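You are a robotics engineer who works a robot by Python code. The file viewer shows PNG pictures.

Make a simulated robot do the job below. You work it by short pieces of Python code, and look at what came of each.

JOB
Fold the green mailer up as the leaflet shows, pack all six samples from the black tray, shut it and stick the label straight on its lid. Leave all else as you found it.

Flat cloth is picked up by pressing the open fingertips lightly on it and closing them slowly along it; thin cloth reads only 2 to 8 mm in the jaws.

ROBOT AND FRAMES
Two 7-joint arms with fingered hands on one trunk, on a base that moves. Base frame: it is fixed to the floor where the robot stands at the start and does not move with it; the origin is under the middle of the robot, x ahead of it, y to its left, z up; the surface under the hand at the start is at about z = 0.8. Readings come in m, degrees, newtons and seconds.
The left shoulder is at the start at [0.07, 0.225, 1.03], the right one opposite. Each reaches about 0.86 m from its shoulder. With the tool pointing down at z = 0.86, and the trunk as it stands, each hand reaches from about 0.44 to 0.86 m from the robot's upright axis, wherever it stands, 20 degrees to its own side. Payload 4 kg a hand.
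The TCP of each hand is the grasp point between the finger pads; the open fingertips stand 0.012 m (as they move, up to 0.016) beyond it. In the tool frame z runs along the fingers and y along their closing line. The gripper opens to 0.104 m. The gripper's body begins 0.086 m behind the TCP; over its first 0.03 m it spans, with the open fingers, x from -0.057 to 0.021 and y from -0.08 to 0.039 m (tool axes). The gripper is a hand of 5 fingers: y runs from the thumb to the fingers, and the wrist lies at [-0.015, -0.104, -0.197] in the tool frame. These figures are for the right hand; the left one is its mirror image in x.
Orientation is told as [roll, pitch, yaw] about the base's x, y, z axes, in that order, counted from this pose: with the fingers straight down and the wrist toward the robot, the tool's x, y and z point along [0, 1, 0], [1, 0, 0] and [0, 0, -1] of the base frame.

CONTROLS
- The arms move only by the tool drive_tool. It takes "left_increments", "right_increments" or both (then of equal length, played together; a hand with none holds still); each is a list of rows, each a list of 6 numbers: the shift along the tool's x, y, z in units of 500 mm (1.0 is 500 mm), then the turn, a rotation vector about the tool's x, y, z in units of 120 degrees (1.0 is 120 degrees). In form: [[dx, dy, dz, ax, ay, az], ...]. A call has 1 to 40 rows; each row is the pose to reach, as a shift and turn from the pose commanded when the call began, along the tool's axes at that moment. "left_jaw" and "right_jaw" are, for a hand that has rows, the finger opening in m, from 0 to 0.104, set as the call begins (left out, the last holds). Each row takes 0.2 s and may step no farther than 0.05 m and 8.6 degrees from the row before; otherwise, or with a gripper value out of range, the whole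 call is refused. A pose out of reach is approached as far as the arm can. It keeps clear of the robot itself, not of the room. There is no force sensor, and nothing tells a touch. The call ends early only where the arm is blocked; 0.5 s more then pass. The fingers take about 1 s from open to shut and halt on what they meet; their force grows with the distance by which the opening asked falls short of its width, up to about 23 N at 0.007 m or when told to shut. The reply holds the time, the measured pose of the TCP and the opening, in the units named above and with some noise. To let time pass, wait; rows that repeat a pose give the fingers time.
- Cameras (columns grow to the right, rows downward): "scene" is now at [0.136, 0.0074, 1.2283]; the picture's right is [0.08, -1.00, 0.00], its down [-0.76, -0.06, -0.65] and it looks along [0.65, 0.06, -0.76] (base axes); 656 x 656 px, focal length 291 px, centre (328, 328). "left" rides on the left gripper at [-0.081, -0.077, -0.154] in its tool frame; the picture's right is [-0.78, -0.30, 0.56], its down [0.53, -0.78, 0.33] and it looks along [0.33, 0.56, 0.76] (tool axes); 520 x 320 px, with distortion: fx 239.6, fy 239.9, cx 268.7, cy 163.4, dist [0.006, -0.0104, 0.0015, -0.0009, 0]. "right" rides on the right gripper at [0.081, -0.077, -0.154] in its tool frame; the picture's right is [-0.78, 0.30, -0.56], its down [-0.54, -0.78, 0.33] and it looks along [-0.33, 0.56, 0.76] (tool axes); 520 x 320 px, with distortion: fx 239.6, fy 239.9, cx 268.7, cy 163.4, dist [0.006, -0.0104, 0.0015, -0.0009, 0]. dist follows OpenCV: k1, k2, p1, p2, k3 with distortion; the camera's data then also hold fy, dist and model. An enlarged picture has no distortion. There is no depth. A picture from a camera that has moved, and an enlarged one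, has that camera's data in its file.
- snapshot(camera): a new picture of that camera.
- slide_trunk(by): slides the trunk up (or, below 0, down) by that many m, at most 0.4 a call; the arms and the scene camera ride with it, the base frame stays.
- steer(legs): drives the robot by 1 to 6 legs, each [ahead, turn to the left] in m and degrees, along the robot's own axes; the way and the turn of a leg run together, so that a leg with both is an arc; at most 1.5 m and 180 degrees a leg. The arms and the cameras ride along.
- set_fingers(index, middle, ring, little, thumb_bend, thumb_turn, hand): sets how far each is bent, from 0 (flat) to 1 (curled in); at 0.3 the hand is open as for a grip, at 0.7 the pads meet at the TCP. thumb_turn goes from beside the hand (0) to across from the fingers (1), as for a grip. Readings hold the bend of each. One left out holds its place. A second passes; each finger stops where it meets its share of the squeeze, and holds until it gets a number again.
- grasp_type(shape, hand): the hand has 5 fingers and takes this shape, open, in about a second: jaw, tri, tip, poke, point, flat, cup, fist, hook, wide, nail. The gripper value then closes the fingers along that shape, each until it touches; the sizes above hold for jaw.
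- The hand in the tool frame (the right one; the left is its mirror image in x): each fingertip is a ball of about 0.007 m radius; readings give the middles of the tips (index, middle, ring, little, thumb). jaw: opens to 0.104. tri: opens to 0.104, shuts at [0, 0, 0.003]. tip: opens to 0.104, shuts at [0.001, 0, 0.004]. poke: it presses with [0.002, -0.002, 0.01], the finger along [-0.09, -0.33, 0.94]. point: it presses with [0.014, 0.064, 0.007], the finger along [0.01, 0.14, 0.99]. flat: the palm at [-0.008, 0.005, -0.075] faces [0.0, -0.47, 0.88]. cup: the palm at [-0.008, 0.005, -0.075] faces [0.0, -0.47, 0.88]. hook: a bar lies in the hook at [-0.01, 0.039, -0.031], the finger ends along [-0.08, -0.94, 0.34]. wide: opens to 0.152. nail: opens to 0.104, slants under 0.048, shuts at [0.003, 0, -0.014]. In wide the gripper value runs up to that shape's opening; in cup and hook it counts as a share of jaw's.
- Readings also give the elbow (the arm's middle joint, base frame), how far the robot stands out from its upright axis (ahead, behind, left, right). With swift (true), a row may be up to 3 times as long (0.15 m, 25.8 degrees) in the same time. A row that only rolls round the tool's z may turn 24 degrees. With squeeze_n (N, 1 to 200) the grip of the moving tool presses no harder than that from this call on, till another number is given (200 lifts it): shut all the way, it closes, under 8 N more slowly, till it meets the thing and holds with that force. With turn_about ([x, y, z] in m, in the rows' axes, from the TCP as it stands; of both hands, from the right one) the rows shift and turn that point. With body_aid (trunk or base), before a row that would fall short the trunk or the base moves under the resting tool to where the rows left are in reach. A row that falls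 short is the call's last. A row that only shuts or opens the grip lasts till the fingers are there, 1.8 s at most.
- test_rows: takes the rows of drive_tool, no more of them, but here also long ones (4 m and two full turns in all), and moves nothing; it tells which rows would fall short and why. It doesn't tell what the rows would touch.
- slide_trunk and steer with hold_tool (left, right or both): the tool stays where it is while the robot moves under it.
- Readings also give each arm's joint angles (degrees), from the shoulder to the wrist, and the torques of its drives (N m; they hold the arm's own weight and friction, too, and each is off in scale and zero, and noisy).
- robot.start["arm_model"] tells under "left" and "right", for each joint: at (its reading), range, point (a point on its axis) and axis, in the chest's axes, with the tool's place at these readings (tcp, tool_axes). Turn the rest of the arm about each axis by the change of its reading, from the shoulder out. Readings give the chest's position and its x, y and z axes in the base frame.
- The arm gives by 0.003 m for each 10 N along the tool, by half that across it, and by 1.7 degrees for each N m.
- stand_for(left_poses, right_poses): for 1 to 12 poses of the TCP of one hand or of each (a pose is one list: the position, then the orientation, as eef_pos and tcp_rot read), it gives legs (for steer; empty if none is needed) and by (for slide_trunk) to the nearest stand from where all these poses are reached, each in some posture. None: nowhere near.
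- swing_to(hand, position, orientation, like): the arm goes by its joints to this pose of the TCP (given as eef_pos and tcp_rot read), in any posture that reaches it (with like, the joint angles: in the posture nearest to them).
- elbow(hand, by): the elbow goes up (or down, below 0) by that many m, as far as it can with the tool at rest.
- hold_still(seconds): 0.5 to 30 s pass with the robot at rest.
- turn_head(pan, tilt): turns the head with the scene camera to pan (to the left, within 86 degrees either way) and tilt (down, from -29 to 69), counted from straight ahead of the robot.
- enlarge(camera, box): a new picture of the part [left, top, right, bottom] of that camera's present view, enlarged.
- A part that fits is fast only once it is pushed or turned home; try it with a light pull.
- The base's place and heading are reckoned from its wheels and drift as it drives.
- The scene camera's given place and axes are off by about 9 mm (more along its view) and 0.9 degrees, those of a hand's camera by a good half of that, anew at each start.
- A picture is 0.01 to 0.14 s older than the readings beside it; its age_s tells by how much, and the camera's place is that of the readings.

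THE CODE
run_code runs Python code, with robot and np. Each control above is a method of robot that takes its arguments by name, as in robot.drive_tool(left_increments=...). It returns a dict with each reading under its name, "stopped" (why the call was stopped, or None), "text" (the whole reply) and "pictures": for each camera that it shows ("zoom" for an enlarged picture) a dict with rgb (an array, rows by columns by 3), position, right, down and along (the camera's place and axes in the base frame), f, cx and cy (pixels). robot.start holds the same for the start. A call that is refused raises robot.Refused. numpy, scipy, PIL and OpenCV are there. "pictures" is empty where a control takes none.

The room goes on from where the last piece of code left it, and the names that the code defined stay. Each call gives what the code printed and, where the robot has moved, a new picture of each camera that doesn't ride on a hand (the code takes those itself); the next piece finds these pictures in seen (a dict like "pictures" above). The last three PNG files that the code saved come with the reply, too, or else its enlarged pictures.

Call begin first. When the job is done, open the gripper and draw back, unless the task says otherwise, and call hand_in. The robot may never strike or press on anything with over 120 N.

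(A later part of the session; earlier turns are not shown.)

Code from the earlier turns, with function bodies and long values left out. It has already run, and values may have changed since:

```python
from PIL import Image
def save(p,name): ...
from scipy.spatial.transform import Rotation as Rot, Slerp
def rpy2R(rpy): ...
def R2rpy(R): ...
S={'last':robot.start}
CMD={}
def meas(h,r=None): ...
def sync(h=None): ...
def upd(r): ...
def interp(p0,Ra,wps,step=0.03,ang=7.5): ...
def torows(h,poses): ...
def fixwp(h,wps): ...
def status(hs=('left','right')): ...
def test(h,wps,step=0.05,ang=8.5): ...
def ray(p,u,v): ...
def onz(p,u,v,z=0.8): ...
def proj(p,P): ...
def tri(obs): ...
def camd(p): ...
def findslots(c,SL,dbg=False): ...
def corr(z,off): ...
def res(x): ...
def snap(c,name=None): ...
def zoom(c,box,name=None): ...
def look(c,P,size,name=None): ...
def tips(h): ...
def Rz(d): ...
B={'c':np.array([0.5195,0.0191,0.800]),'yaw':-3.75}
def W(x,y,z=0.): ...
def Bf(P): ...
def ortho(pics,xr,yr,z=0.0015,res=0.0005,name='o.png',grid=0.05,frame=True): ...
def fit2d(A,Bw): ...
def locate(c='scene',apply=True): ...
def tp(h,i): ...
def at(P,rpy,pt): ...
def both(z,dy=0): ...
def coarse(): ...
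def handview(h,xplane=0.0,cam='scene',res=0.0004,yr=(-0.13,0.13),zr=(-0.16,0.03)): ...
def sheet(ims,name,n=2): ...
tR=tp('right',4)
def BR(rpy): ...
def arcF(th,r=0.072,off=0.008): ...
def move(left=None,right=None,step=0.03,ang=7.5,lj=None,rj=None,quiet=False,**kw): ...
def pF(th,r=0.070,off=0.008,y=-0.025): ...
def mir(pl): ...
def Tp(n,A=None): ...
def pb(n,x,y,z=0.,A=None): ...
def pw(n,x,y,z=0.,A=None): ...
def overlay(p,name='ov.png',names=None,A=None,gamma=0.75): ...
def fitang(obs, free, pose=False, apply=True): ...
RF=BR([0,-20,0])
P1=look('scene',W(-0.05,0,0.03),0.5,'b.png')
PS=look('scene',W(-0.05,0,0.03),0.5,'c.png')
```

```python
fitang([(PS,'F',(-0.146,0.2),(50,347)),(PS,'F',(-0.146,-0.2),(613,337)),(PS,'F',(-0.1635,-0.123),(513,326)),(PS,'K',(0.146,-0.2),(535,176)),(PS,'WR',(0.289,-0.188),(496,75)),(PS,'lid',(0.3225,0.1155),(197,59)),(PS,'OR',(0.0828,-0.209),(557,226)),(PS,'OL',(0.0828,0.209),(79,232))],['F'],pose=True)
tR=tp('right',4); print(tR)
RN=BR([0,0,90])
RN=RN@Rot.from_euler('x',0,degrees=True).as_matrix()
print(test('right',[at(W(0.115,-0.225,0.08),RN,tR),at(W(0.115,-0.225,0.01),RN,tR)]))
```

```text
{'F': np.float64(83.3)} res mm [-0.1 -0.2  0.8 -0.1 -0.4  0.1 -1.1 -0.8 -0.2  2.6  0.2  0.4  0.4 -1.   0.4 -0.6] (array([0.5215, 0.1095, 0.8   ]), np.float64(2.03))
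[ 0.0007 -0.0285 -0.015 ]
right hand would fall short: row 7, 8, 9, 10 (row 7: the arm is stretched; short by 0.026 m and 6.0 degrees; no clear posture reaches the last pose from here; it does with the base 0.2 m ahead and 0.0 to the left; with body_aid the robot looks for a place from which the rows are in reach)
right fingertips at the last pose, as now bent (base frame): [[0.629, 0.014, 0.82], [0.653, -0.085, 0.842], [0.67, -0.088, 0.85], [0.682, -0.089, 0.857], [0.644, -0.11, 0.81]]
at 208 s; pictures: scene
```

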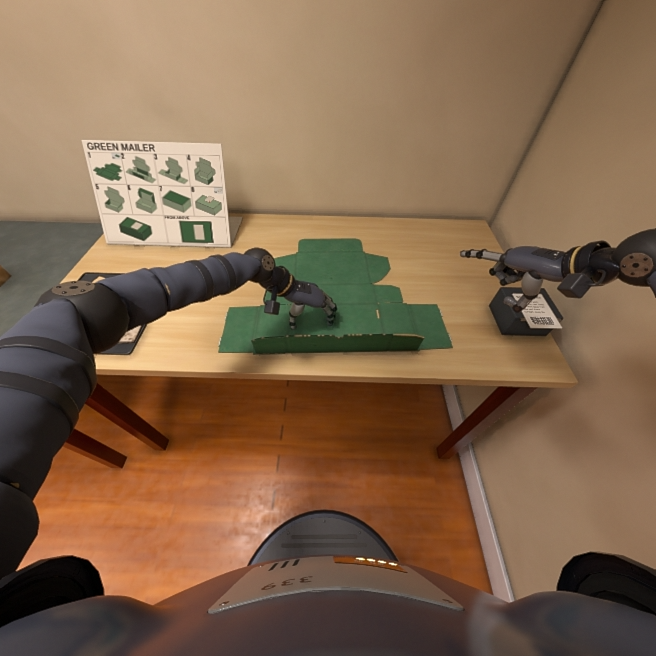

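```python
move(left=[CMD['left'][0]+[0,0,0.03],CMD['left'][0]+[0,0.02,0.13],([0.42,0.36,1.0],[0,0,-50])],quiet=True)
r=upd(robot.steer(legs=[[0.19,0]])); sync(); print(r['stopped'],r['robot x, y, heading'])
upd(robot.turn_head(pan=0,tilt=60)); robot.hold_still(seconds=0.5)
locate()
PS=look('scene',W(0.08,0,0.0),0.65); overlay(PS)
RN=BR([0,0,90])
print(test('right',[at(W(0.115,-0.225,0.08),RN,tR),at(W(0.115,-0.225,0.01),RN,tR)]))
```

```text
None [0.0918, 0.132, 0.7]
slots [0, 2] centre [0.5197 0.1092] yaw 2.21 err 0.0 mm
every row is in reach
right fingertips at the last pose, as now bent (base frame): [[0.621, 0.013, 0.822], [0.646, -0.086, 0.844], [0.662, -0.09, 0.852], [0.674, -0.09, 0.859], [0.637, -0.112, 0.812]]
at 214 s; pictures: scene, ov.png
```

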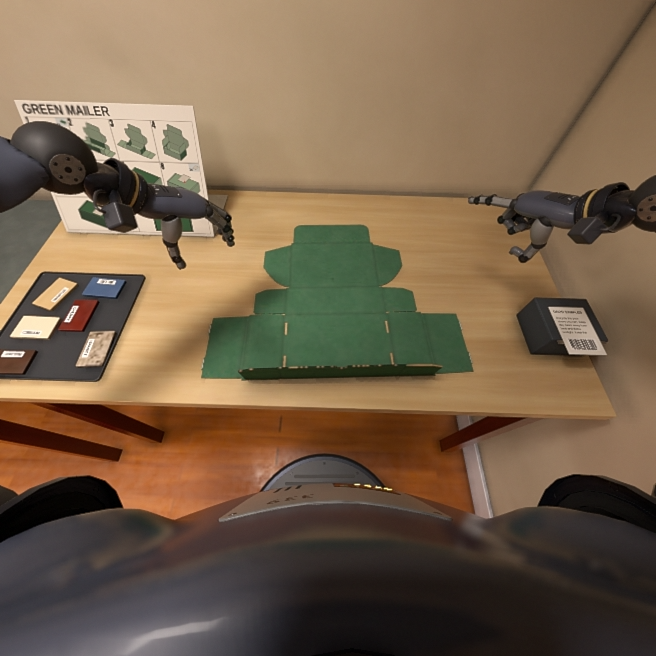

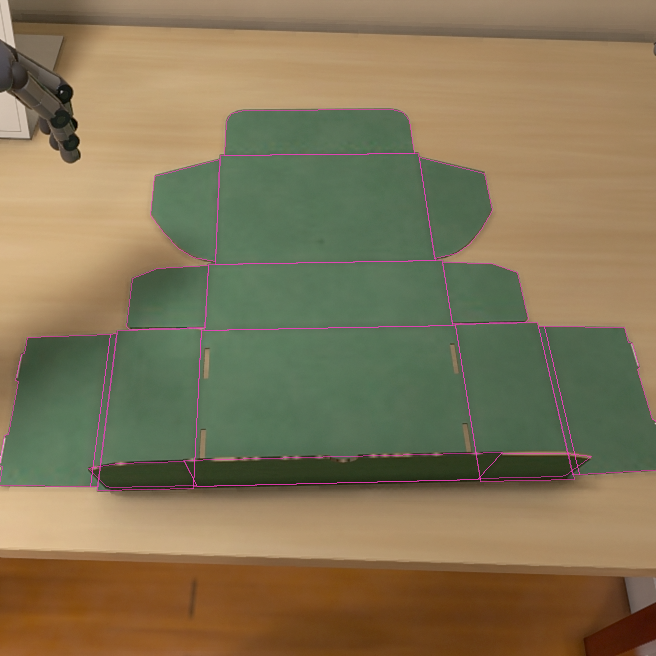

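```python
move(left=[(W(0.01,0.05,0.13),BR([0,0,-65])),W(0.02,0.05,0.016),W(0.02,0.05,0.007)],step=0.02)
move(right=[at(W(0.115,-0.222,0.08),RN,tR),at(W(0.115,-0.222,0.016),RN,tR)])
for z in [0.013,0.011,0.009,0.008,0.007]:
    move(right=[at(W(0.115,-0.222,z),RN,tR)],quiet=True); print(z,Bf(tips('right')[4]),S['last']['right_joint torques'][:4])
look('scene',W(0.115,-0.215,0.01),0.1,'a.png'); look('right',W(0.115,-0.215,0.01),0.06,'b.png');
```

```text
left pos [0.5344 0.1566 0.8143] rpy [  0.3  -0.4 -62.8] err mm [-3.3 -3.4  7.3] deg 0.5 w 0.0795 q [80.0, 34.0, -114.5, 108.9, 49.4, -30.7, 32.8]
right pos [ 0.6375 -0.0814  0.8028] rpy [-0.4  0.2 92. ] err mm [-5.2 -1.7  1.8] deg 0.5 w 0.1109 q [46.1, 39.8, -51.6, 72.3, 92.8, -74.3, -75.4]
0.013 [ 0.1083 -0.2226  0.0157] [14.86, 4.22, 5.64, 2.89]
0.011 [ 0.1087 -0.2234  0.0135] [14.93, 5.21, 5.71, 3.48]
0.009 [ 0.1084 -0.2233  0.012 ] [14.81, 5.01, 5.82, 3.49]
0.008 [ 0.1103 -0.2233  0.0107] [15.54, 4.54, 5.64, 3.06]
0.007 [ 0.1095 -0.2217  0.0087] [14.81, 5.06, 5.7, 3.42]
at 224 s; pictures: scene, a.png, b.png
```

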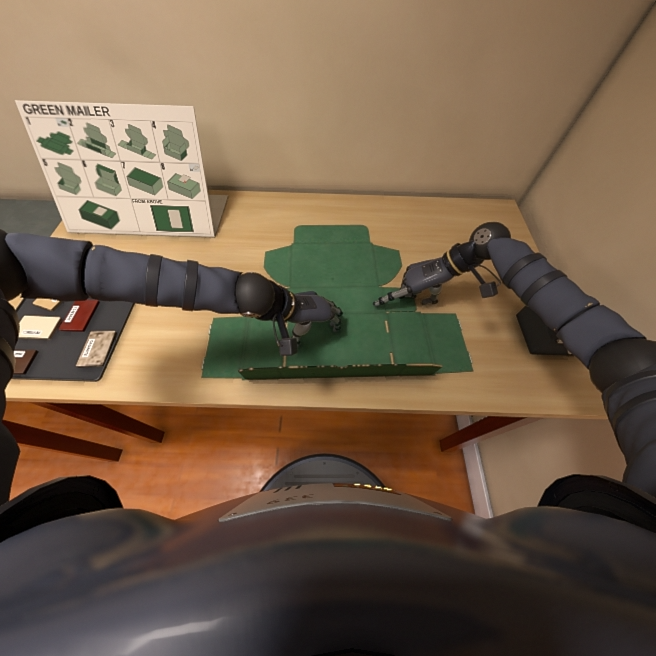

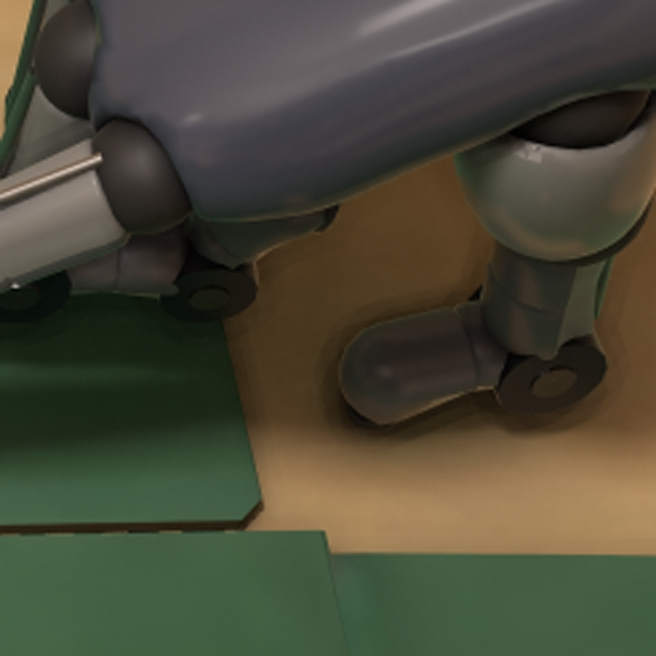

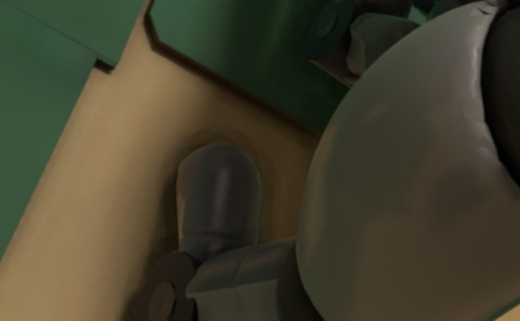

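```python
print(S['last']['robot x, y, heading'])
for z in [0.005,0.004]:
    move(right=[at(W(0.12,-0.222,z),RN,tR)],quiet=True); print(z,Bf(tips('right')[4]),tp('right',4),S['last']['right_joint torques'][:4])
ims=[]
for y in [-0.212,-0.207,-0.203,-0.199,-0.194]:
    move(right=[at(W(0.12,y,0.004),RN,tR)],step=0.003,quiet=True); print(y,Bf(tips('right')[4]),tp('right',4),S['last']['right_joint torques'][:4])
    ims.append(Image.fromarray((255*(look('right',W(0.115,-0.205,0.005),0.06)['rgb']/255.)**0.6).astype(np.uint8)))
sheet(ims,'b.png',2)
look('scene',W(0.115,-0.2,0.01),0.12,'a.png');
```

```text
[0.0918, 0.132, 0.7]
0.005 [ 0.1145 -0.2221  0.0071] [ 0.0007 -0.0285 -0.015 ] [15.33, 4.27, 5.14, 2.87]
0.004 [ 0.1148 -0.222   0.0071] [ 0.0007 -0.0285 -0.015 ] [14.33, 3.71, 4.9, 2.5]
-0.212 [ 0.1155 -0.2144  0.0069] [ 0.0007 -0.0285 -0.015 ] [13.74, 3.24, 4.42, 3.16]
-0.207 [ 0.1152 -0.2067  0.0086] [ 0.0007 -0.0285 -0.015 ] [13.92, 3.4, 4.49, 3.06]
-0.203 [ 0.114  -0.2057  0.0073] [ 0.0027 -0.0289 -0.0143] [13.36, 1.54, 3.67, 3.18]
-0.199 [ 0.1159 -0.2035  0.0073] [ 0.0002 -0.0295 -0.0149] [13.43, 0.63, 3.99, 3.95]
-0.194 [ 0.1169 -0.199   0.0089] [ 0.0002 -0.0295 -0.0149] [13.67, 0.31, 3.92, 4.29]
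at 230 s; pictures: scene, b.png, a.png
```

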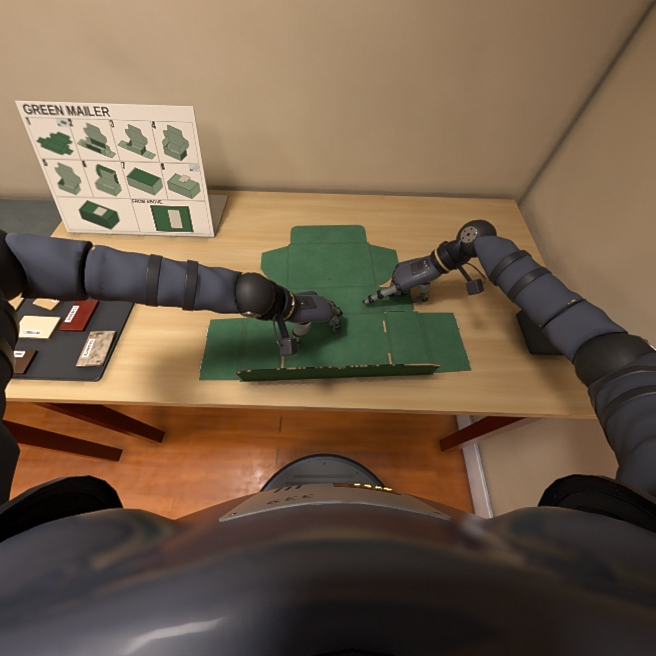

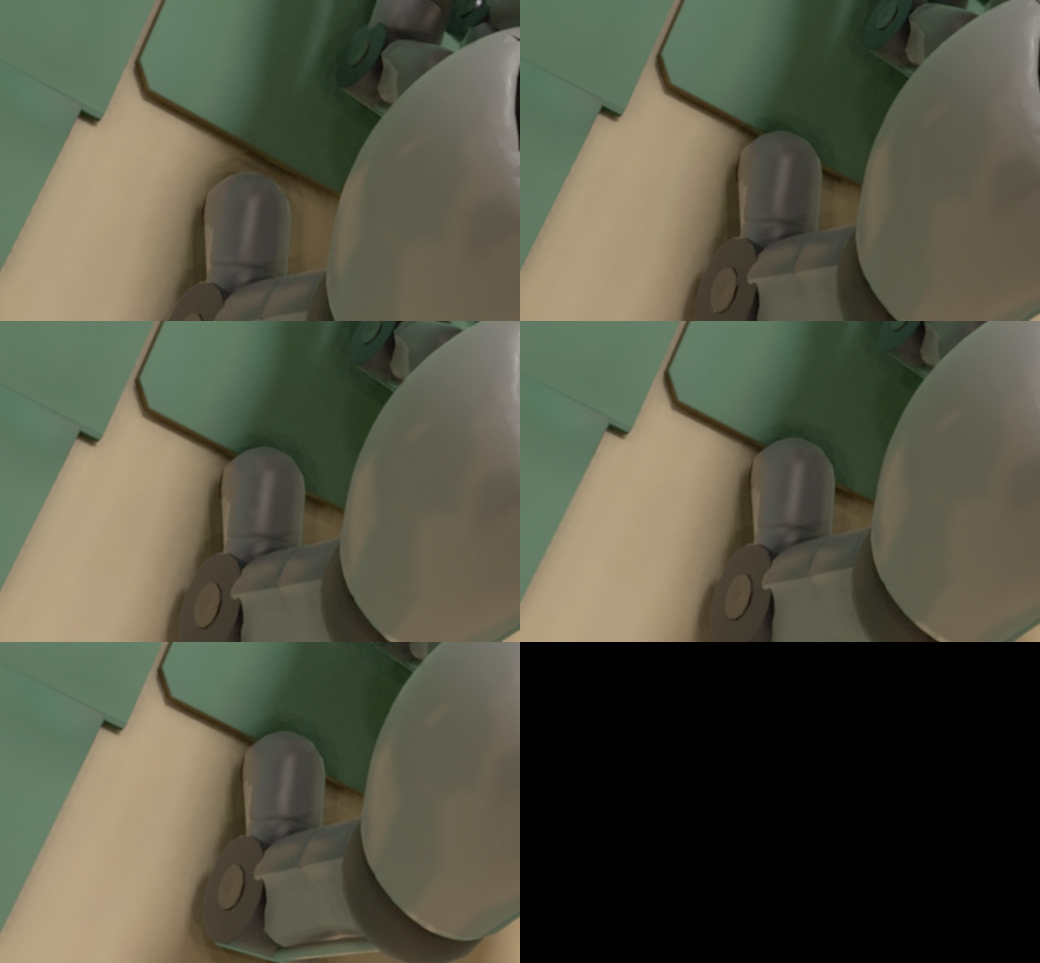

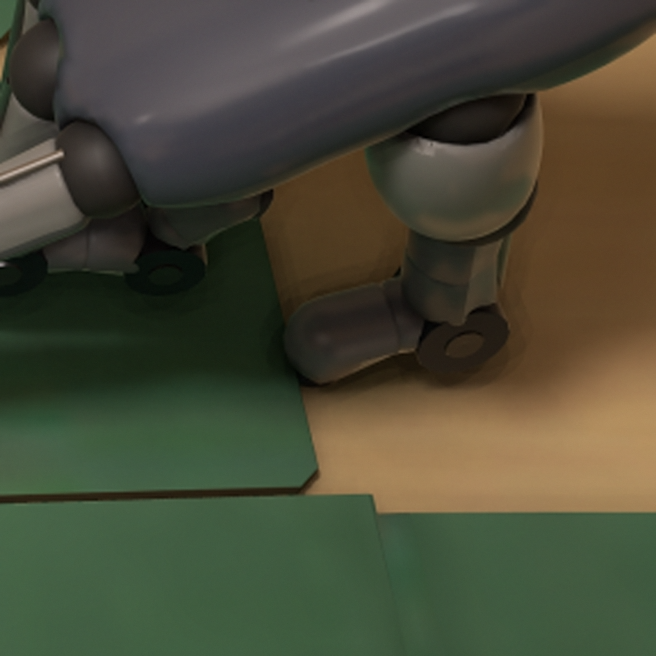

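```python
ims=[]
for y,z in [(-0.194,0.009),(-0.194,0.014),(-0.193,0.02),(-0.191,0.028)]:
    move(right=[at(W(0.12,y,z),RN,tR)],step=0.003,quiet=True); print(y,Bf(tips('right')[4]),tp('right',4),S['last']['right_joint torques'][:4])
    ims.append(Image.fromarray((255*(look('right',W(0.115,-0.195,z),0.08)['rgb']/255.)**0.6).astype(np.uint8)))
sheet(ims,'b.png',2)
look('scene',W(0.115,-0.17,0.01),0.2,'a.png');
```

```text
-0.194 [ 0.1157 -0.1989  0.009 ] [ 0.0007 -0.03   -0.014 ] [14.36, 1.28, 4.93, 4.62]
-0.194 [ 0.1151 -0.1987  0.0134] [ 0.0007 -0.03   -0.014 ] [14.99, 0.9, 4.83, 4.77]
-0.193 [ 0.1149 -0.197   0.0207] [ 0.0007 -0.03   -0.014 ] [15.21, 1.27, 5.4, 4.7]
-0.191 [ 0.115  -0.194   0.0285] [ 0.0007 -0.03   -0.014 ] [15.13, 1.4, 5.06, 4.58]
at 234 s; pictures: scene, b.png, a.png
```

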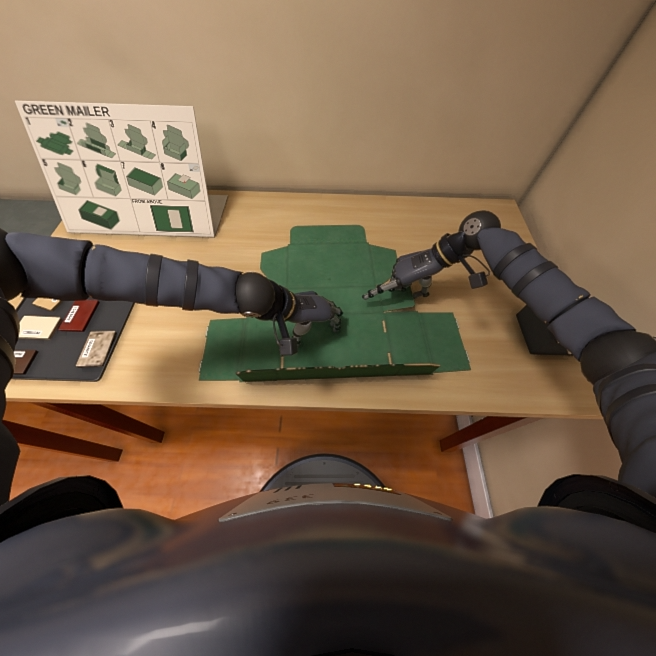

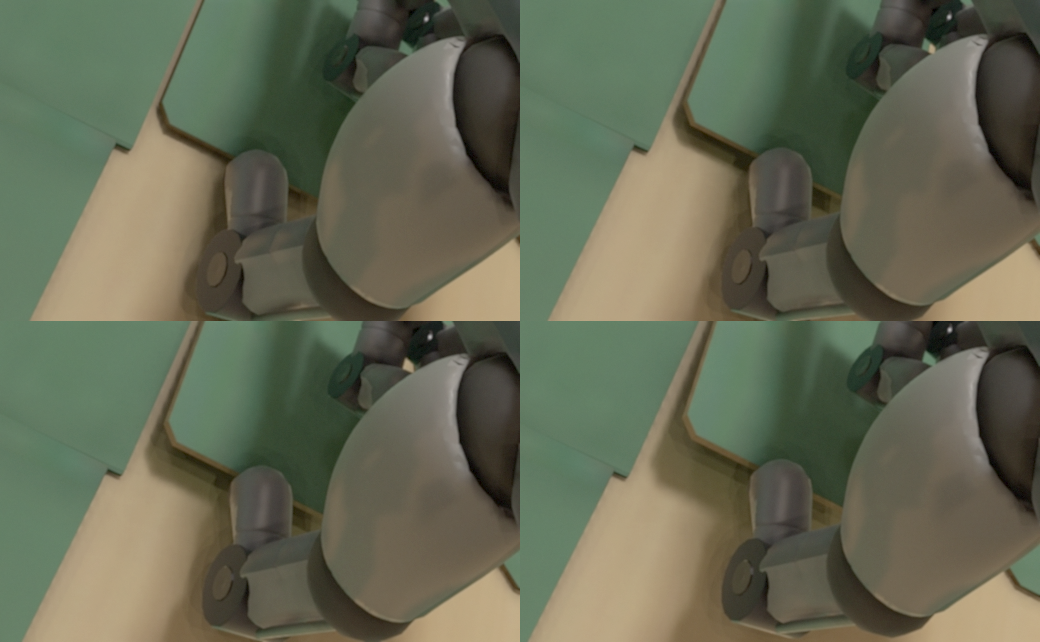

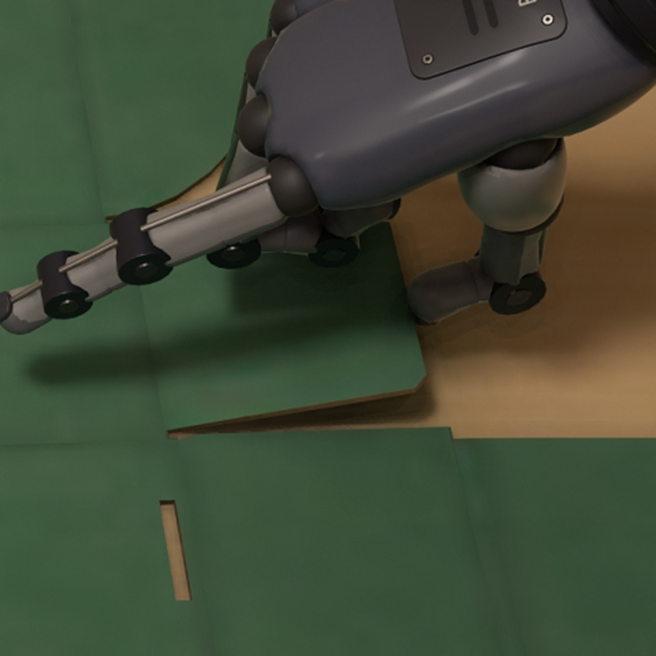

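```python
ims=[]
for y in [-0.193,-0.195,-0.197,-0.199,-0.201,-0.204]:
    move(right=[at(W(0.12,y,0.028),RN,tR)]*2,step=0.003,quiet=True); print(y,Bf(tips('right')[4]),tp('right',4),S['last']['right_joint torques'][:4])
    ims.append(Image.fromarray((255*(look('scene',W(0.11,-0.195,0.02),0.09)['rgb']/255.)**0.6).astype(np.uint8)).resize((400,400)))
sheet(ims,'b.png',3)
```

```text
-0.193 [ 0.1151 -0.1944  0.0285] [ 0.0007 -0.03   -0.014 ] [15.09, 2.52, 5.48, 3.95]
-0.195 [ 0.1144 -0.1949  0.0311] [ 0.0005 -0.0276 -0.0156] [15.49, 4.37, 5.73, 3.09]
-0.197 [ 0.1154 -0.1966  0.0308] [ 0.0005 -0.0276 -0.0156] [15.38, 4.06, 5.63, 3.29]
-0.199 [ 0.1153 -0.1994  0.0299] [ 0.0005 -0.0276 -0.0156] [15.28, 4.45, 5.62, 3.33]
-0.201 [ 0.1147 -0.2005  0.0311] [ 0.0005 -0.0276 -0.0156] [15.49, 4.37, 5.89, 3.27]
-0.204 [ 0.1147 -0.2036  0.0302] [ 0.0005 -0.0276 -0.0156] [15.43, 4.23, 5.65, 3.23]
at 238 s; pictures: scene, b.png
```

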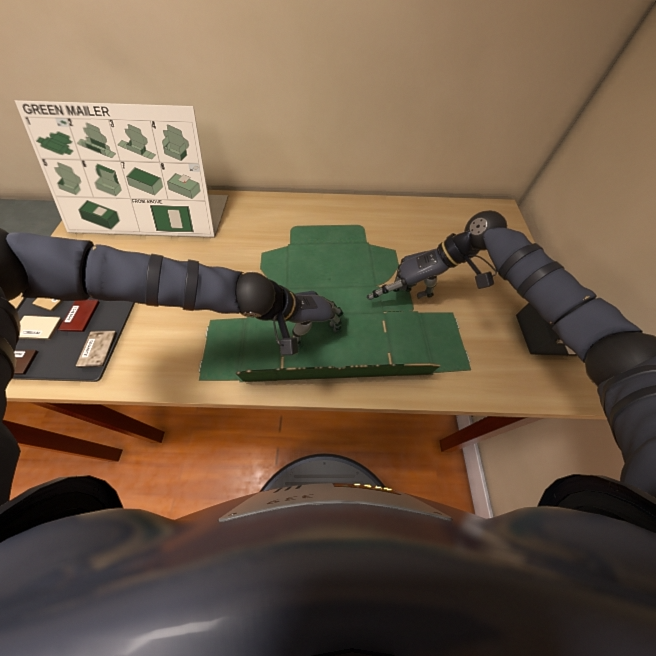

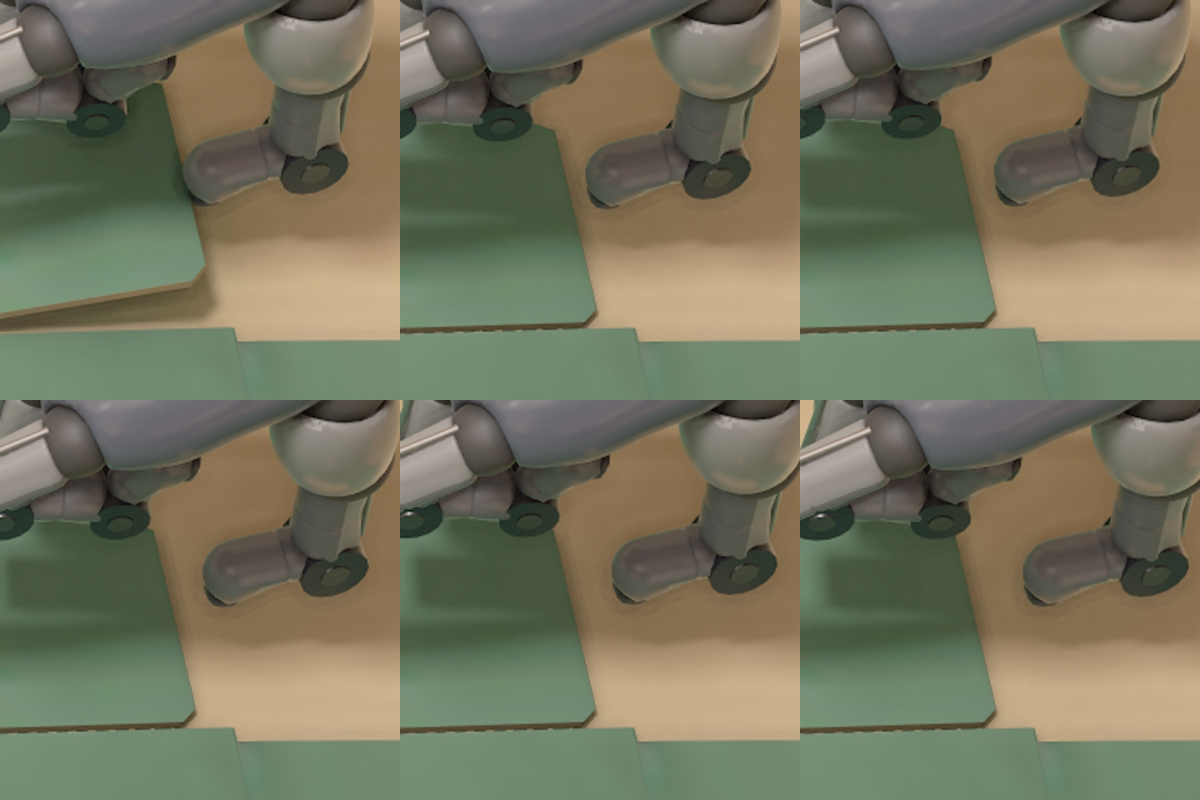

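```python
move(right=[at(W(0.12,-0.25,0.06),RN,tR),at(W(0.14,-0.30,0.12),RN,tR)],quiet=True)
move(left=[CMD['left'][0]+[0,0,0.03],(W(-0.0,0.12,0.17),BR([0,0,-40]))],quiet=True)
upd(robot.grasp_type(shape='flat',hand='right')); upd(robot.hold_still(seconds=1.5)); sync()
locate()
print(S['last']['right_fingertips'])
mR=np.array([-0.011,0.106,-0.020])
RS=BR([0,-29,90])
print(test('right',[at(W(0.18,-0.24,0.08),RS,mR),at(W(0.18,-0.24,0.024),RS,mR),at(W(0.18,-0.07,0.024),RS,mR),at(W(0.2,-0.07,0.1),RS,mR),at(W(0.09,-0.07,0.17),RS,mR)]))
RP=BR([0,0,0])
print(test('left',[(W(-0.087,0.035,0.14),RP),W(-0.087,0.035,0.065),W(-0.06,0.035,0.245)]))
PS=look('scene',W(0.08,0,0.0),0.65); overlay(PS);
```

```text
slots [0, 2] centre [0.5182 0.1143] yaw 3.03 err 0.0 mm
[[0.0122, 0.0967, -0.025], [-0.0104, 0.1064, -0.0199], [-0.0326, 0.094, -0.0202], [-0.0547, 0.0759, -0.0364], [0.0409, 0.0557, -0.0464]]
right hand would fall short: row 3, 4, 5, 6, 7, 8, 9, 10, 11 (row 3: the arm is stretched; short by 0.012 m and 3.0 degrees; another posture of the arm reaches the last pose; with body_aid the robot looks for a place from which the rows are in reach)
right fingertips at the last pose, as now bent (base frame): [[0.587, 0.036, 0.971], [0.609, 0.048, 0.971], [0.631, 0.039, 0.965], [0.655, 0.016, 0.97], [0.56, -0.012, 0.97]]
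every row is in reach
left fingertips at the last pose, as now bent (base frame): [[0.503, 0.145, 1.041], [0.502, 0.162, 1.041], [0.502, 0.178, 1.045], [0.501, 0.192, 1.059], [0.408, 0.146, 1.043]]
at 244 s; pictures: scene, ov.png
```

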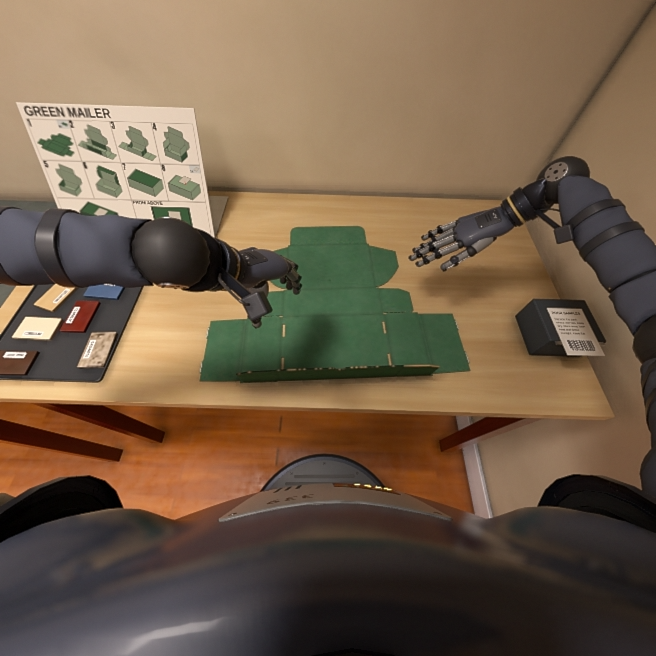

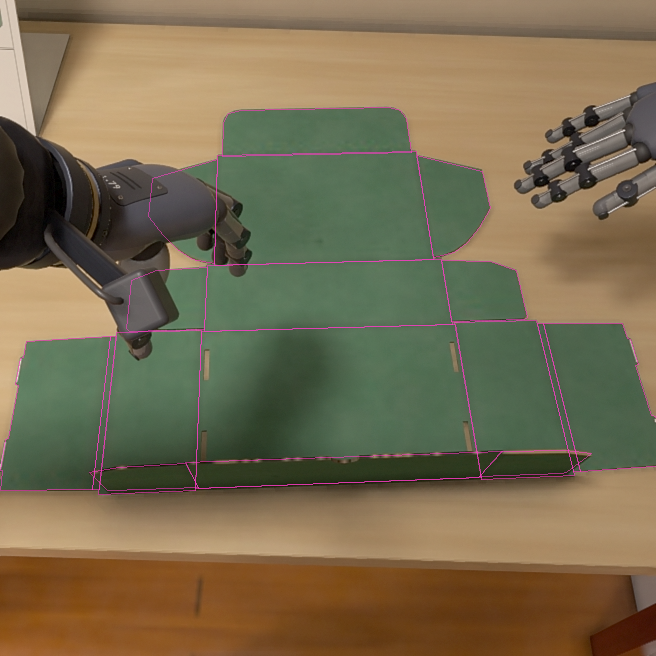

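```python
p=snap('scene'); Zd=look('scene',[0.5,-0.36,0.83],0.25,'a.png')
r=upd(robot.slide_trunk(by=-0.07)); sync()
def spheres(h):
    s=1 if h=='right' else -1
    L=[('wrist',(-0.015,-0.104,-0.197),0.052),('flange',(-0.015,-0.062,-0.138),0.036),('cam',(0.081,-0.077,-0.154),0.024),('palm',(-0.015,-0.02,-0.108),0.022),('palm2',(-0.015,0.02,-0.085),0.016)]
    return [(n,np.array([s*c[0],c[1],c[2]]),r) for n,c,r in L]
def where(h,pose,frame=True):
    p,R=pose
    return {n:np.round(Bf(p+R@c) if frame else p+R@c,3) for n,c,r in spheres(h)}
RS=BR([0,-28,80])
for P in [W(0.18,-0.205,0.024),W(0.18,-0.07,0.024)]: print(where('right',at(P,RS,mR),False))
print(test('right',[at(W(0.18,-0.205,0.1),RS,mR),at(W(0.18,-0.205,0.024),RS,mR),at(W(0.18,-0.07,0.024),RS,mR),at(W(0.2,-0.07,0.1),RS,mR),at(W(0.09,-0.07,0.17),RS,mR)]))
print(test('left',[(W(-0.087,0.035,0.14),RP),W(-0.087,0.035,0.065),W(-0.06,0.035,0.245)]))
```

```text
{'wrist': array([ 0.68 , -0.348,  0.882]), 'flange': array([ 0.688, -0.284,  0.849]), 'cam': array([ 0.59 , -0.293,  0.856]), 'palm': array([ 0.694, -0.233,  0.843]), 'palm2': array([ 0.7  , -0.187,  0.841])}
{'wrist': array([ 0.673, -0.213,  0.882]), 'flange': array([ 0.681, -0.149,  0.849]), 'cam': array([ 0.583, -0.158,  0.856]), 'palm': array([ 0.687, -0.098,  0.843]), 'palm2': array([ 0.693, -0.052,  0.841])}
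every row is in reach
right fingertips at the last pose, as now bent (base frame): [[0.587, 0.042, 0.97], [0.611, 0.049, 0.97], [0.63, 0.037, 0.965], [0.65, 0.01, 0.97], [0.552, -0.001, 0.97]]
every row is in reach
left fingertips at the last pose, as now bent (base frame): [[0.503, 0.143, 1.04], [0.502, 0.16, 1.04], [0.503, 0.176, 1.044], [0.501, 0.191, 1.058], [0.408, 0.144, 1.041]]
at 245 s; pictures: scene, a.png
```

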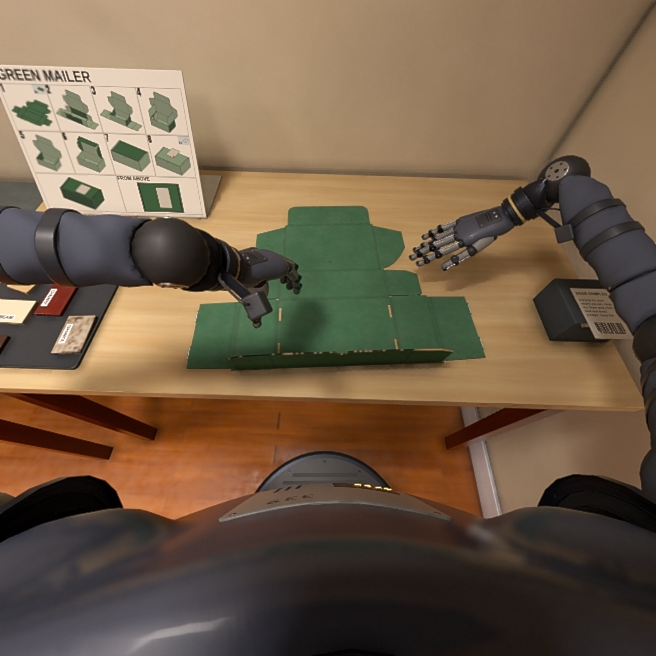

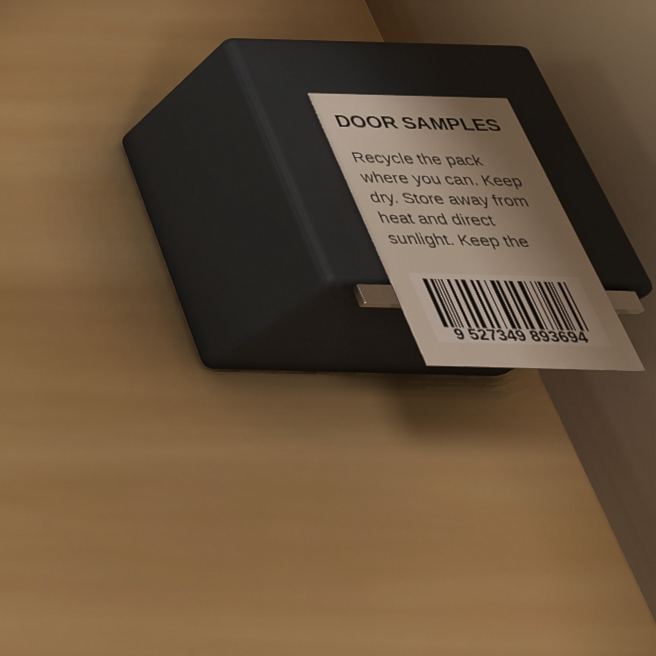

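```python
a=onz(Zd,206,367,0.7995); b=onz(Zd,122,140,0.7995); c=onz(Zd,512,376,0.7995); print(a,b,c)
def onplane(p,u,v,P,n):
    o,d=ray(p,u,v); n=np.array(n,float); return o+d*np.dot(np.array(P)-o,n)/np.dot(d,n)
n=np.cross(b-a,[0,0,1]); print(onplane(Zd,327,280,a,n),onplane(Zd,226,40,a,n))
move(left=[(W(-0.087,0.035,0.14),RP)],lj=0.05)
move(left=[W(-0.087,0.035,0.066)],step=0.02)
print([Bf(t) for t in tips('left')])
move(left=[CMD['left']]*3,lj=0.0,squeeze_n=15)
print(S['last']['left_gripper_width'],[Bf(t) for t in tips('left')])
snap('left','l.png');
```

```text
[ 0.4993 -0.3313  0.7995] [ 0.606  -0.3322  0.7995] [ 0.4971 -0.4525  0.7995]
[ 0.5003 -0.3313  0.8708] [ 0.6065 -0.3322  0.8709]
left pos [0.4294 0.1446 0.9389] rpy [0.2 0.1 2.8] err mm [-0.1 -0.1 -1.1] deg 0.3 w 0.0495 q [97.0, 13.7, -96.0, 138.9, 61.6, -104.5, 125.2]
left pos [0.4287 0.1449 0.8634] rpy [0.3 0.  2.7] err mm [-0.8  0.2 -2.6] deg 0.4 w 0.0495 q [92.4, 10.9, -110.5, 136.8, 48.8, -99.2, 131.0]
[array([-0.0554,  0.0287,  0.0599]), array([-0.0563,  0.0463,  0.0594]), array([-0.0552,  0.0626,  0.0628]), array([-0.0523,  0.0773,  0.0762]), array([-0.1204,  0.0357,  0.0607])]
left pos [0.4286 0.1448 0.8632] rpy [0.3 0.  2.6] err mm [-0.9  0.1 -2.8] deg 0.5 w 0.0 q [92.4, 10.9, -110.5, 136.8, 48.7, -99.1, 130.8]
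0.0 [array([-0.0827,  0.0286,  0.0608]), array([-0.0815,  0.0459,  0.059 ]), array([-0.0831,  0.0631,  0.0619]), array([-0.0849,  0.0789,  0.0756]), array([-0.0953,  0.0354,  0.0606])]
at 251 s; pictures: scene, l.png
```

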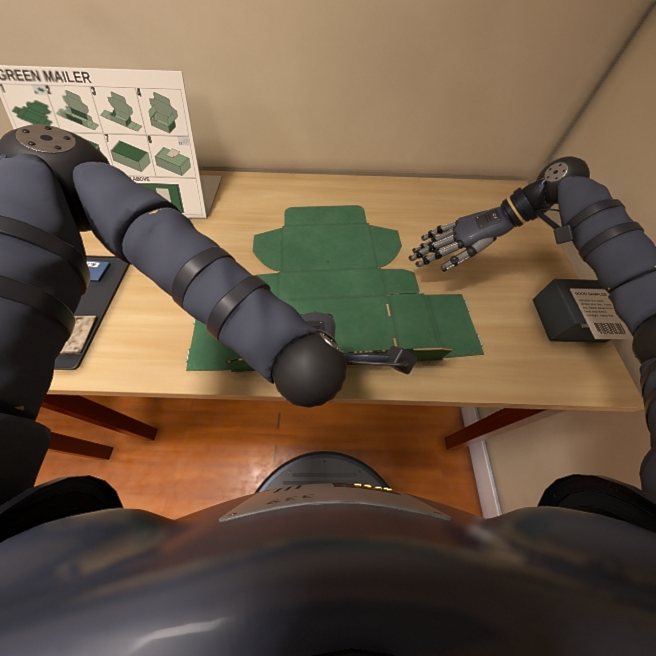

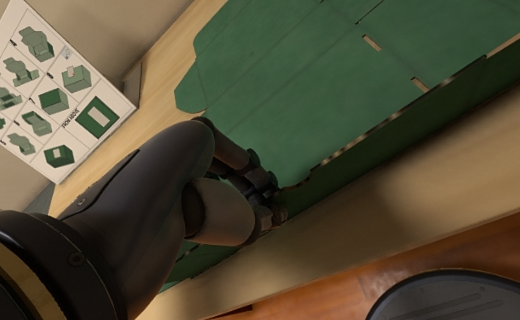

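```python
p0=CMD['left'][0].copy()
move(left=[(p0+[0.002,0.0,0.02],RP),(p0+[0.004,0.03,0.05],BR([0,0,-3]))],step=0.008)
snap('scene','a.png')
move(left=[p0+[0.012,0.03,0.11],p0+[0.03,0.03,0.175]],step=0.012)
snap('right','r.png'); snap('left','l.png');
```

```text
left pos [0.4326 0.1754 0.9141] rpy [0.2 0.1 0.1] err mm [-0.9  0.7 -1.9] deg 0.2 w 0.0 q [99.6, 20.0, -104.0, 143.2, 56.1, -97.1, 123.7]
left pos [0.4577 0.1744 1.0409] rpy [0.3 0.2 0. ] err mm [-1.8 -0.3 -0.1] deg 0.4 w 0.0 q [112.5, 26.0, -86.4, 136.0, 79.1, -97.2, 108.3]
at 256 s; pictures: scene, a.png, r.png, l.png
```

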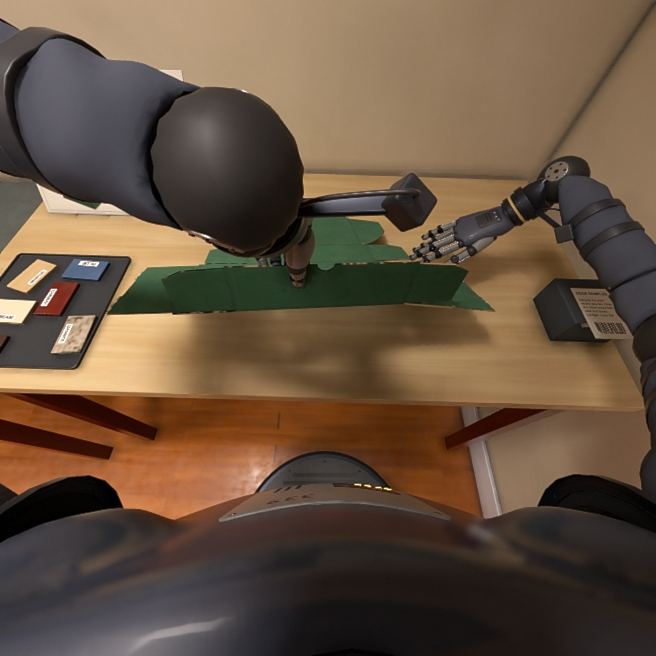

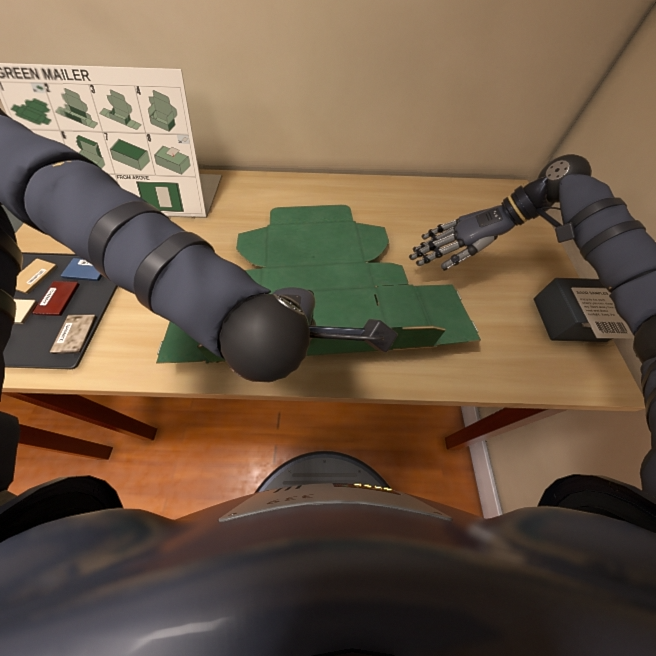

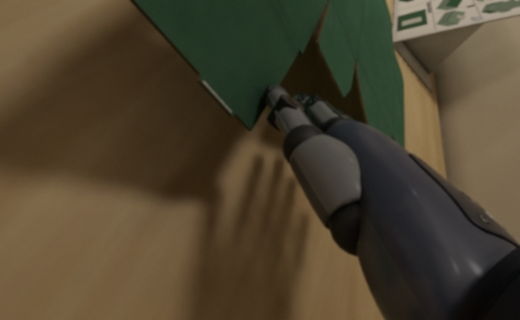

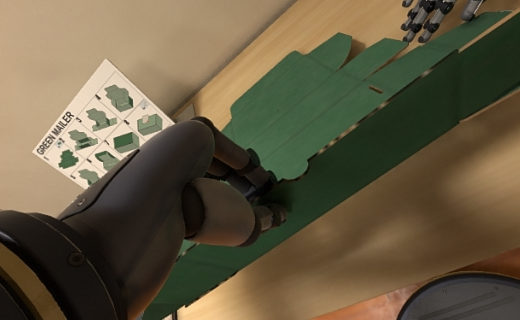

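```python
B['c']=np.array([0.517,0.144,0.8]); B['yaw']=3.0
RS=BR([0,-28,80])
move(right=[at(W(0.19,-0.30,0.10),BR([0,-10,85]),mR),at(W(0.19,-0.25,0.07),RS,mR)],step=0.02)
def forearm(h='right'):
    p,R=meas(h); w=p+R@spheres(h)[0][1]; e=np.array(S['last'][h+'_elbow']); return w,e
def dispclear():
    w,e=forearm(); P=w+np.linspace(0,1,30)[:,None]*(e-w); p,R=meas('right'); c=p+R@spheres('right')[2][1]
    lo,hi=np.array([0.46,-0.453,0.8]),np.array([0.607,-0.33,0.872])
    f=lambda P:np.linalg.norm(np.maximum(np.maximum(lo-P,P-hi),0),axis=-1)
    print('forearm clear',f(P).min()-0.045,'cam clear',f(c)-0.028,'wrist',w,'elbow',e)
dispclear()
move(right=[at(W(0.19,-0.215,0.04),RS,mR)],step=0.015); dispclear()
Pr=snap('right','r.png'); Ps=look('scene',W(0.18,-0.15,0.04),0.3,'a.png')
```

```text
right pos [ 0.6975 -0.1788  0.8019] rpy [ -0.2 -28.1  83.1] err mm [-1.1 -0.9 -0.7] deg 0.2 w 0.0 q [54.5, 34.7, -33.2, 29.9, 111.1, -93.2, -102.3]
forearm clear 0.027068998661109234 cam clear 0.00839556830497042 wrist [ 0.6895 -0.3637  0.9267] elbow [ 0.4022 -0.269   0.9935]
right pos [ 0.6946 -0.1428  0.7724] rpy [ -0.2 -27.9  82.9] err mm [-2.2  0.2 -0.2] deg 0.3 w 0.0 q [50.4, 33.1, -35.5, 33.9, 113.2, -87.6, -102.1]
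forearm clear 0.0032817887217128083 cam clear 0.030373472158353187 wrist [ 0.686  -0.3273  0.8979] elbow [ 0.3904 -0.2603  0.9742]
at 261 s; pictures: scene, r.png, a.png
```

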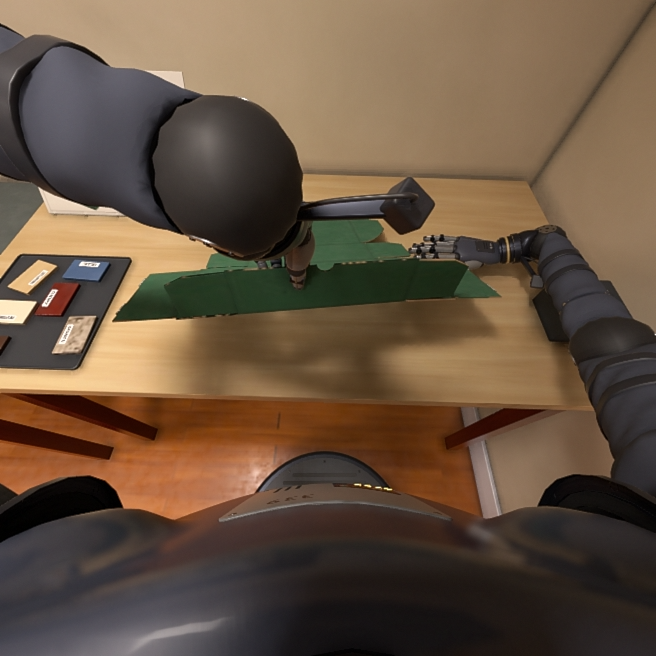

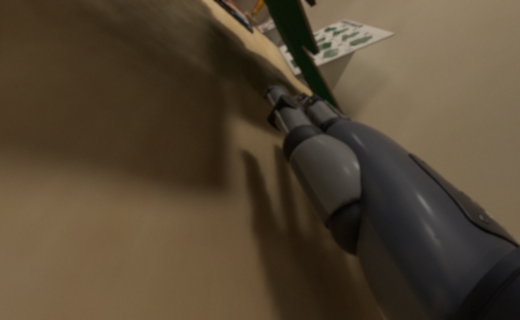

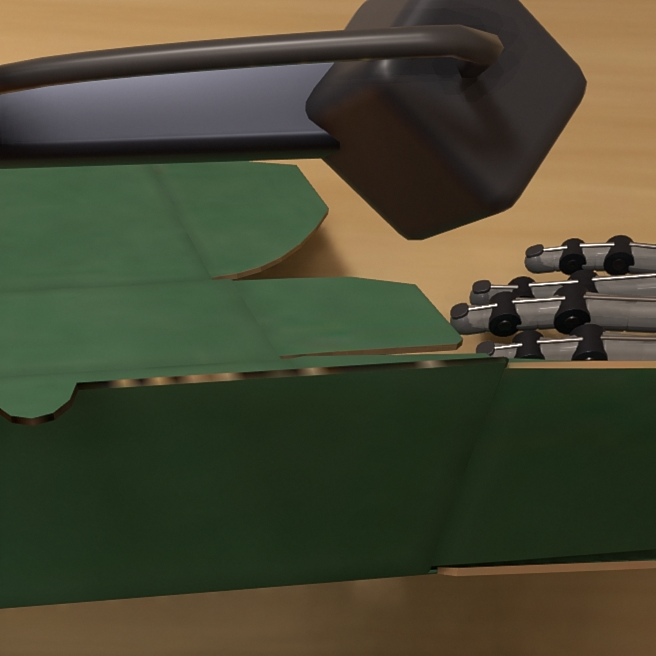

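```python
move(right=[at(W(0.185,-0.19,0.036),RS,mR),at(W(0.18,-0.16,0.026),RS,mR)],step=0.01); dispclear()
zoom('right',[200,0,440,148],'a.png')
move(right=[at(W(0.18,-0.075,0.025),RS,mR)],step=0.01); dispclear()
Pr=snap('right','r.png'); snap('left','l.png');
```

```text
right pos [ 0.682  -0.0868  0.7595] rpy [ -0.2 -27.9  82.9] err mm [-1.9  1.8  0.9] deg 0.3 w 0.0 q [42.9, 33.0, -34.4, 48.8, 112.2, -79.4, -94.9]
forearm clear 0.02161730496138882 cam clear 0.08637306283027449 wrist [ 0.6734 -0.2713  0.885 ] elbow [ 0.3703 -0.259   0.9474]
right pos [ 0.6794 -0.0029  0.7568] rpy [ -0.1 -28.   82.9] err mm [-0.1  0.8 -0.8] deg 0.2 w 0.0 q [40.4, 29.2, -37.7, 59.0, 109.3, -69.8, -86.9]
forearm clear 0.06711502915457557 cam clear 0.17000102959396382 wrist [ 0.6712 -0.1876  0.8819] elbow [ 0.3661 -0.2421  0.9281]
at 265 s; pictures: scene, a.png, r.png, l.png
```

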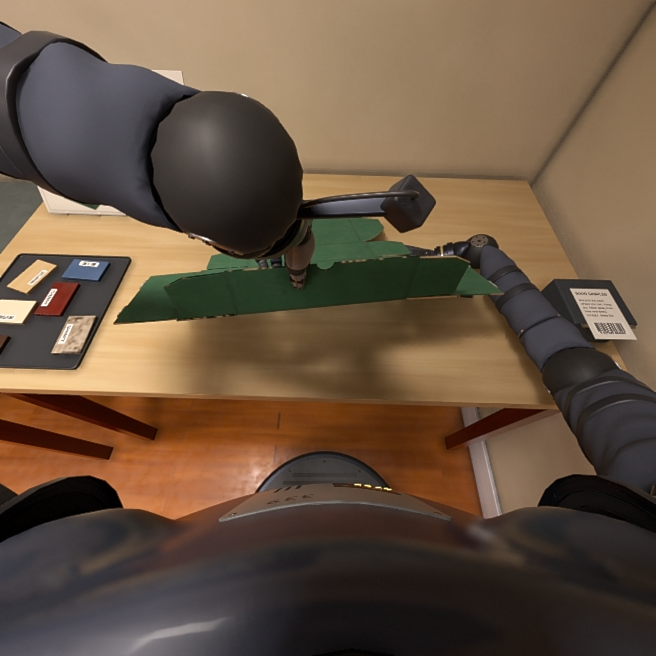

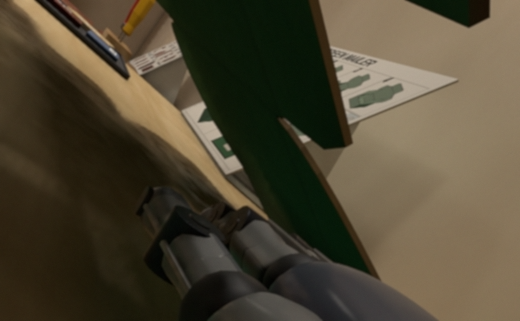

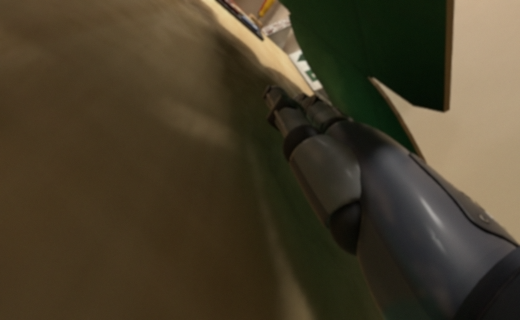

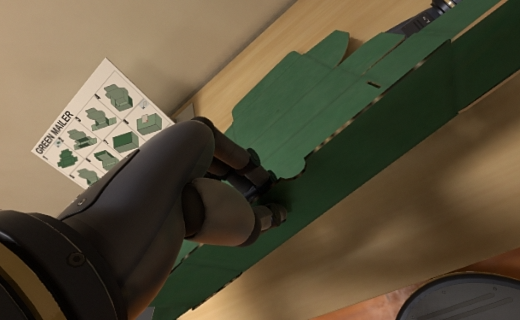

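```python
RS=BR([0,-29,87])
move(right=[at(W(0.215,-0.09,0.028),RS,mR)],step=0.012); dispclear(); print(where('right',CMD['right']))
move(left=[p0+[0.012,0.03,0.11],p0+[0.004,0.03,0.05],p0+[0.004,0.03,0.002]],step=0.012)
snap('scene','a.png')
move(left=[CMD['left']]*4,lj=0.06)
move(left=[CMD['left'][0]+[0,0,0.07],(W(-0.02,0.2,0.2),BR([0,0,-40]))],step=0.02)
snap('right','r.png'); PS=look('scene',W(0.08,0,0.0),0.65); overlay(PS);
```

```text
right pos [ 0.7233 -0.0171  0.7582] rpy [  0.  -29.1  90.1] err mm [-2.1  0.5 -0.9] deg 0.1 w 0.0 q [61.9, 13.6, -39.3, 9.6, 108.6, -88.2, -111.6]
forearm clear 0.10993737343598 cam clear 0.14624737833811724 wrist [ 0.7386 -0.2038  0.8798] elbow [ 0.4581 -0.1557  1.0022]
{'wrist': array([ 0.205, -0.359,  0.081]), 'flange': array([ 0.208, -0.294,  0.05 ]), 'cam': array([ 0.111, -0.31 ,  0.056]), 'palm': array([ 0.211, -0.243,  0.044]), 'palm2': array([ 0.213, -0.197,  0.043])}
left pos [0.4324 0.1737 0.8671] rpy [ 0.3  0.  -0.1] err mm [-1.1 -1.  -0.9] deg 0.3 w 0.0 q [93.8, 18.2, -112.4, 141.2, 45.3, -95.9, 126.4]
left pos [0.4321 0.174  0.8666] rpy [ 0.2  0.1 -0.2] err mm [-1.4 -0.7 -1.4] deg 0.3 w 0.06 q [93.8, 18.3, -112.5, 141.3, 45.2, -95.7, 126.4]
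STOPPED: None | ['left hand out of reach, approached as far as the arm can: row 5 (row 5: joint 4 at its end (1 is at the shoulder); short by 0.014 m and 3.0 degrees)']
left pos [0.4352 0.1787 0.9375] rpy [ 0.1  0.1 -1.2] err mm [ -51.4 -164.   -62.5] deg 35.8 w 0.06 q [102.3, 22.4, -100.9, 144.0, 59.8, -96.0, 120.4]
Traceback (most recent call last):
  File "code43", line 7, in <module>
    move(left=[CMD['left'][0]+[0,0,0.07],(W(-0.02,0.2,0.2),BR([0,0,-40]))],step=0.02)
    ~~~~^^^^^^^^^^^^^^^^^^^^^^^^^^^^^^^^^^^^^^^^^^^^^^^^^^^^^^^^^^^^^^^^^^^^^^^^^^^^^
  File "code24", line 20, in move
    raise RuntimeError('move stopped')
RuntimeError: move stopped
at 274 s; pictures: scene, a.png
```

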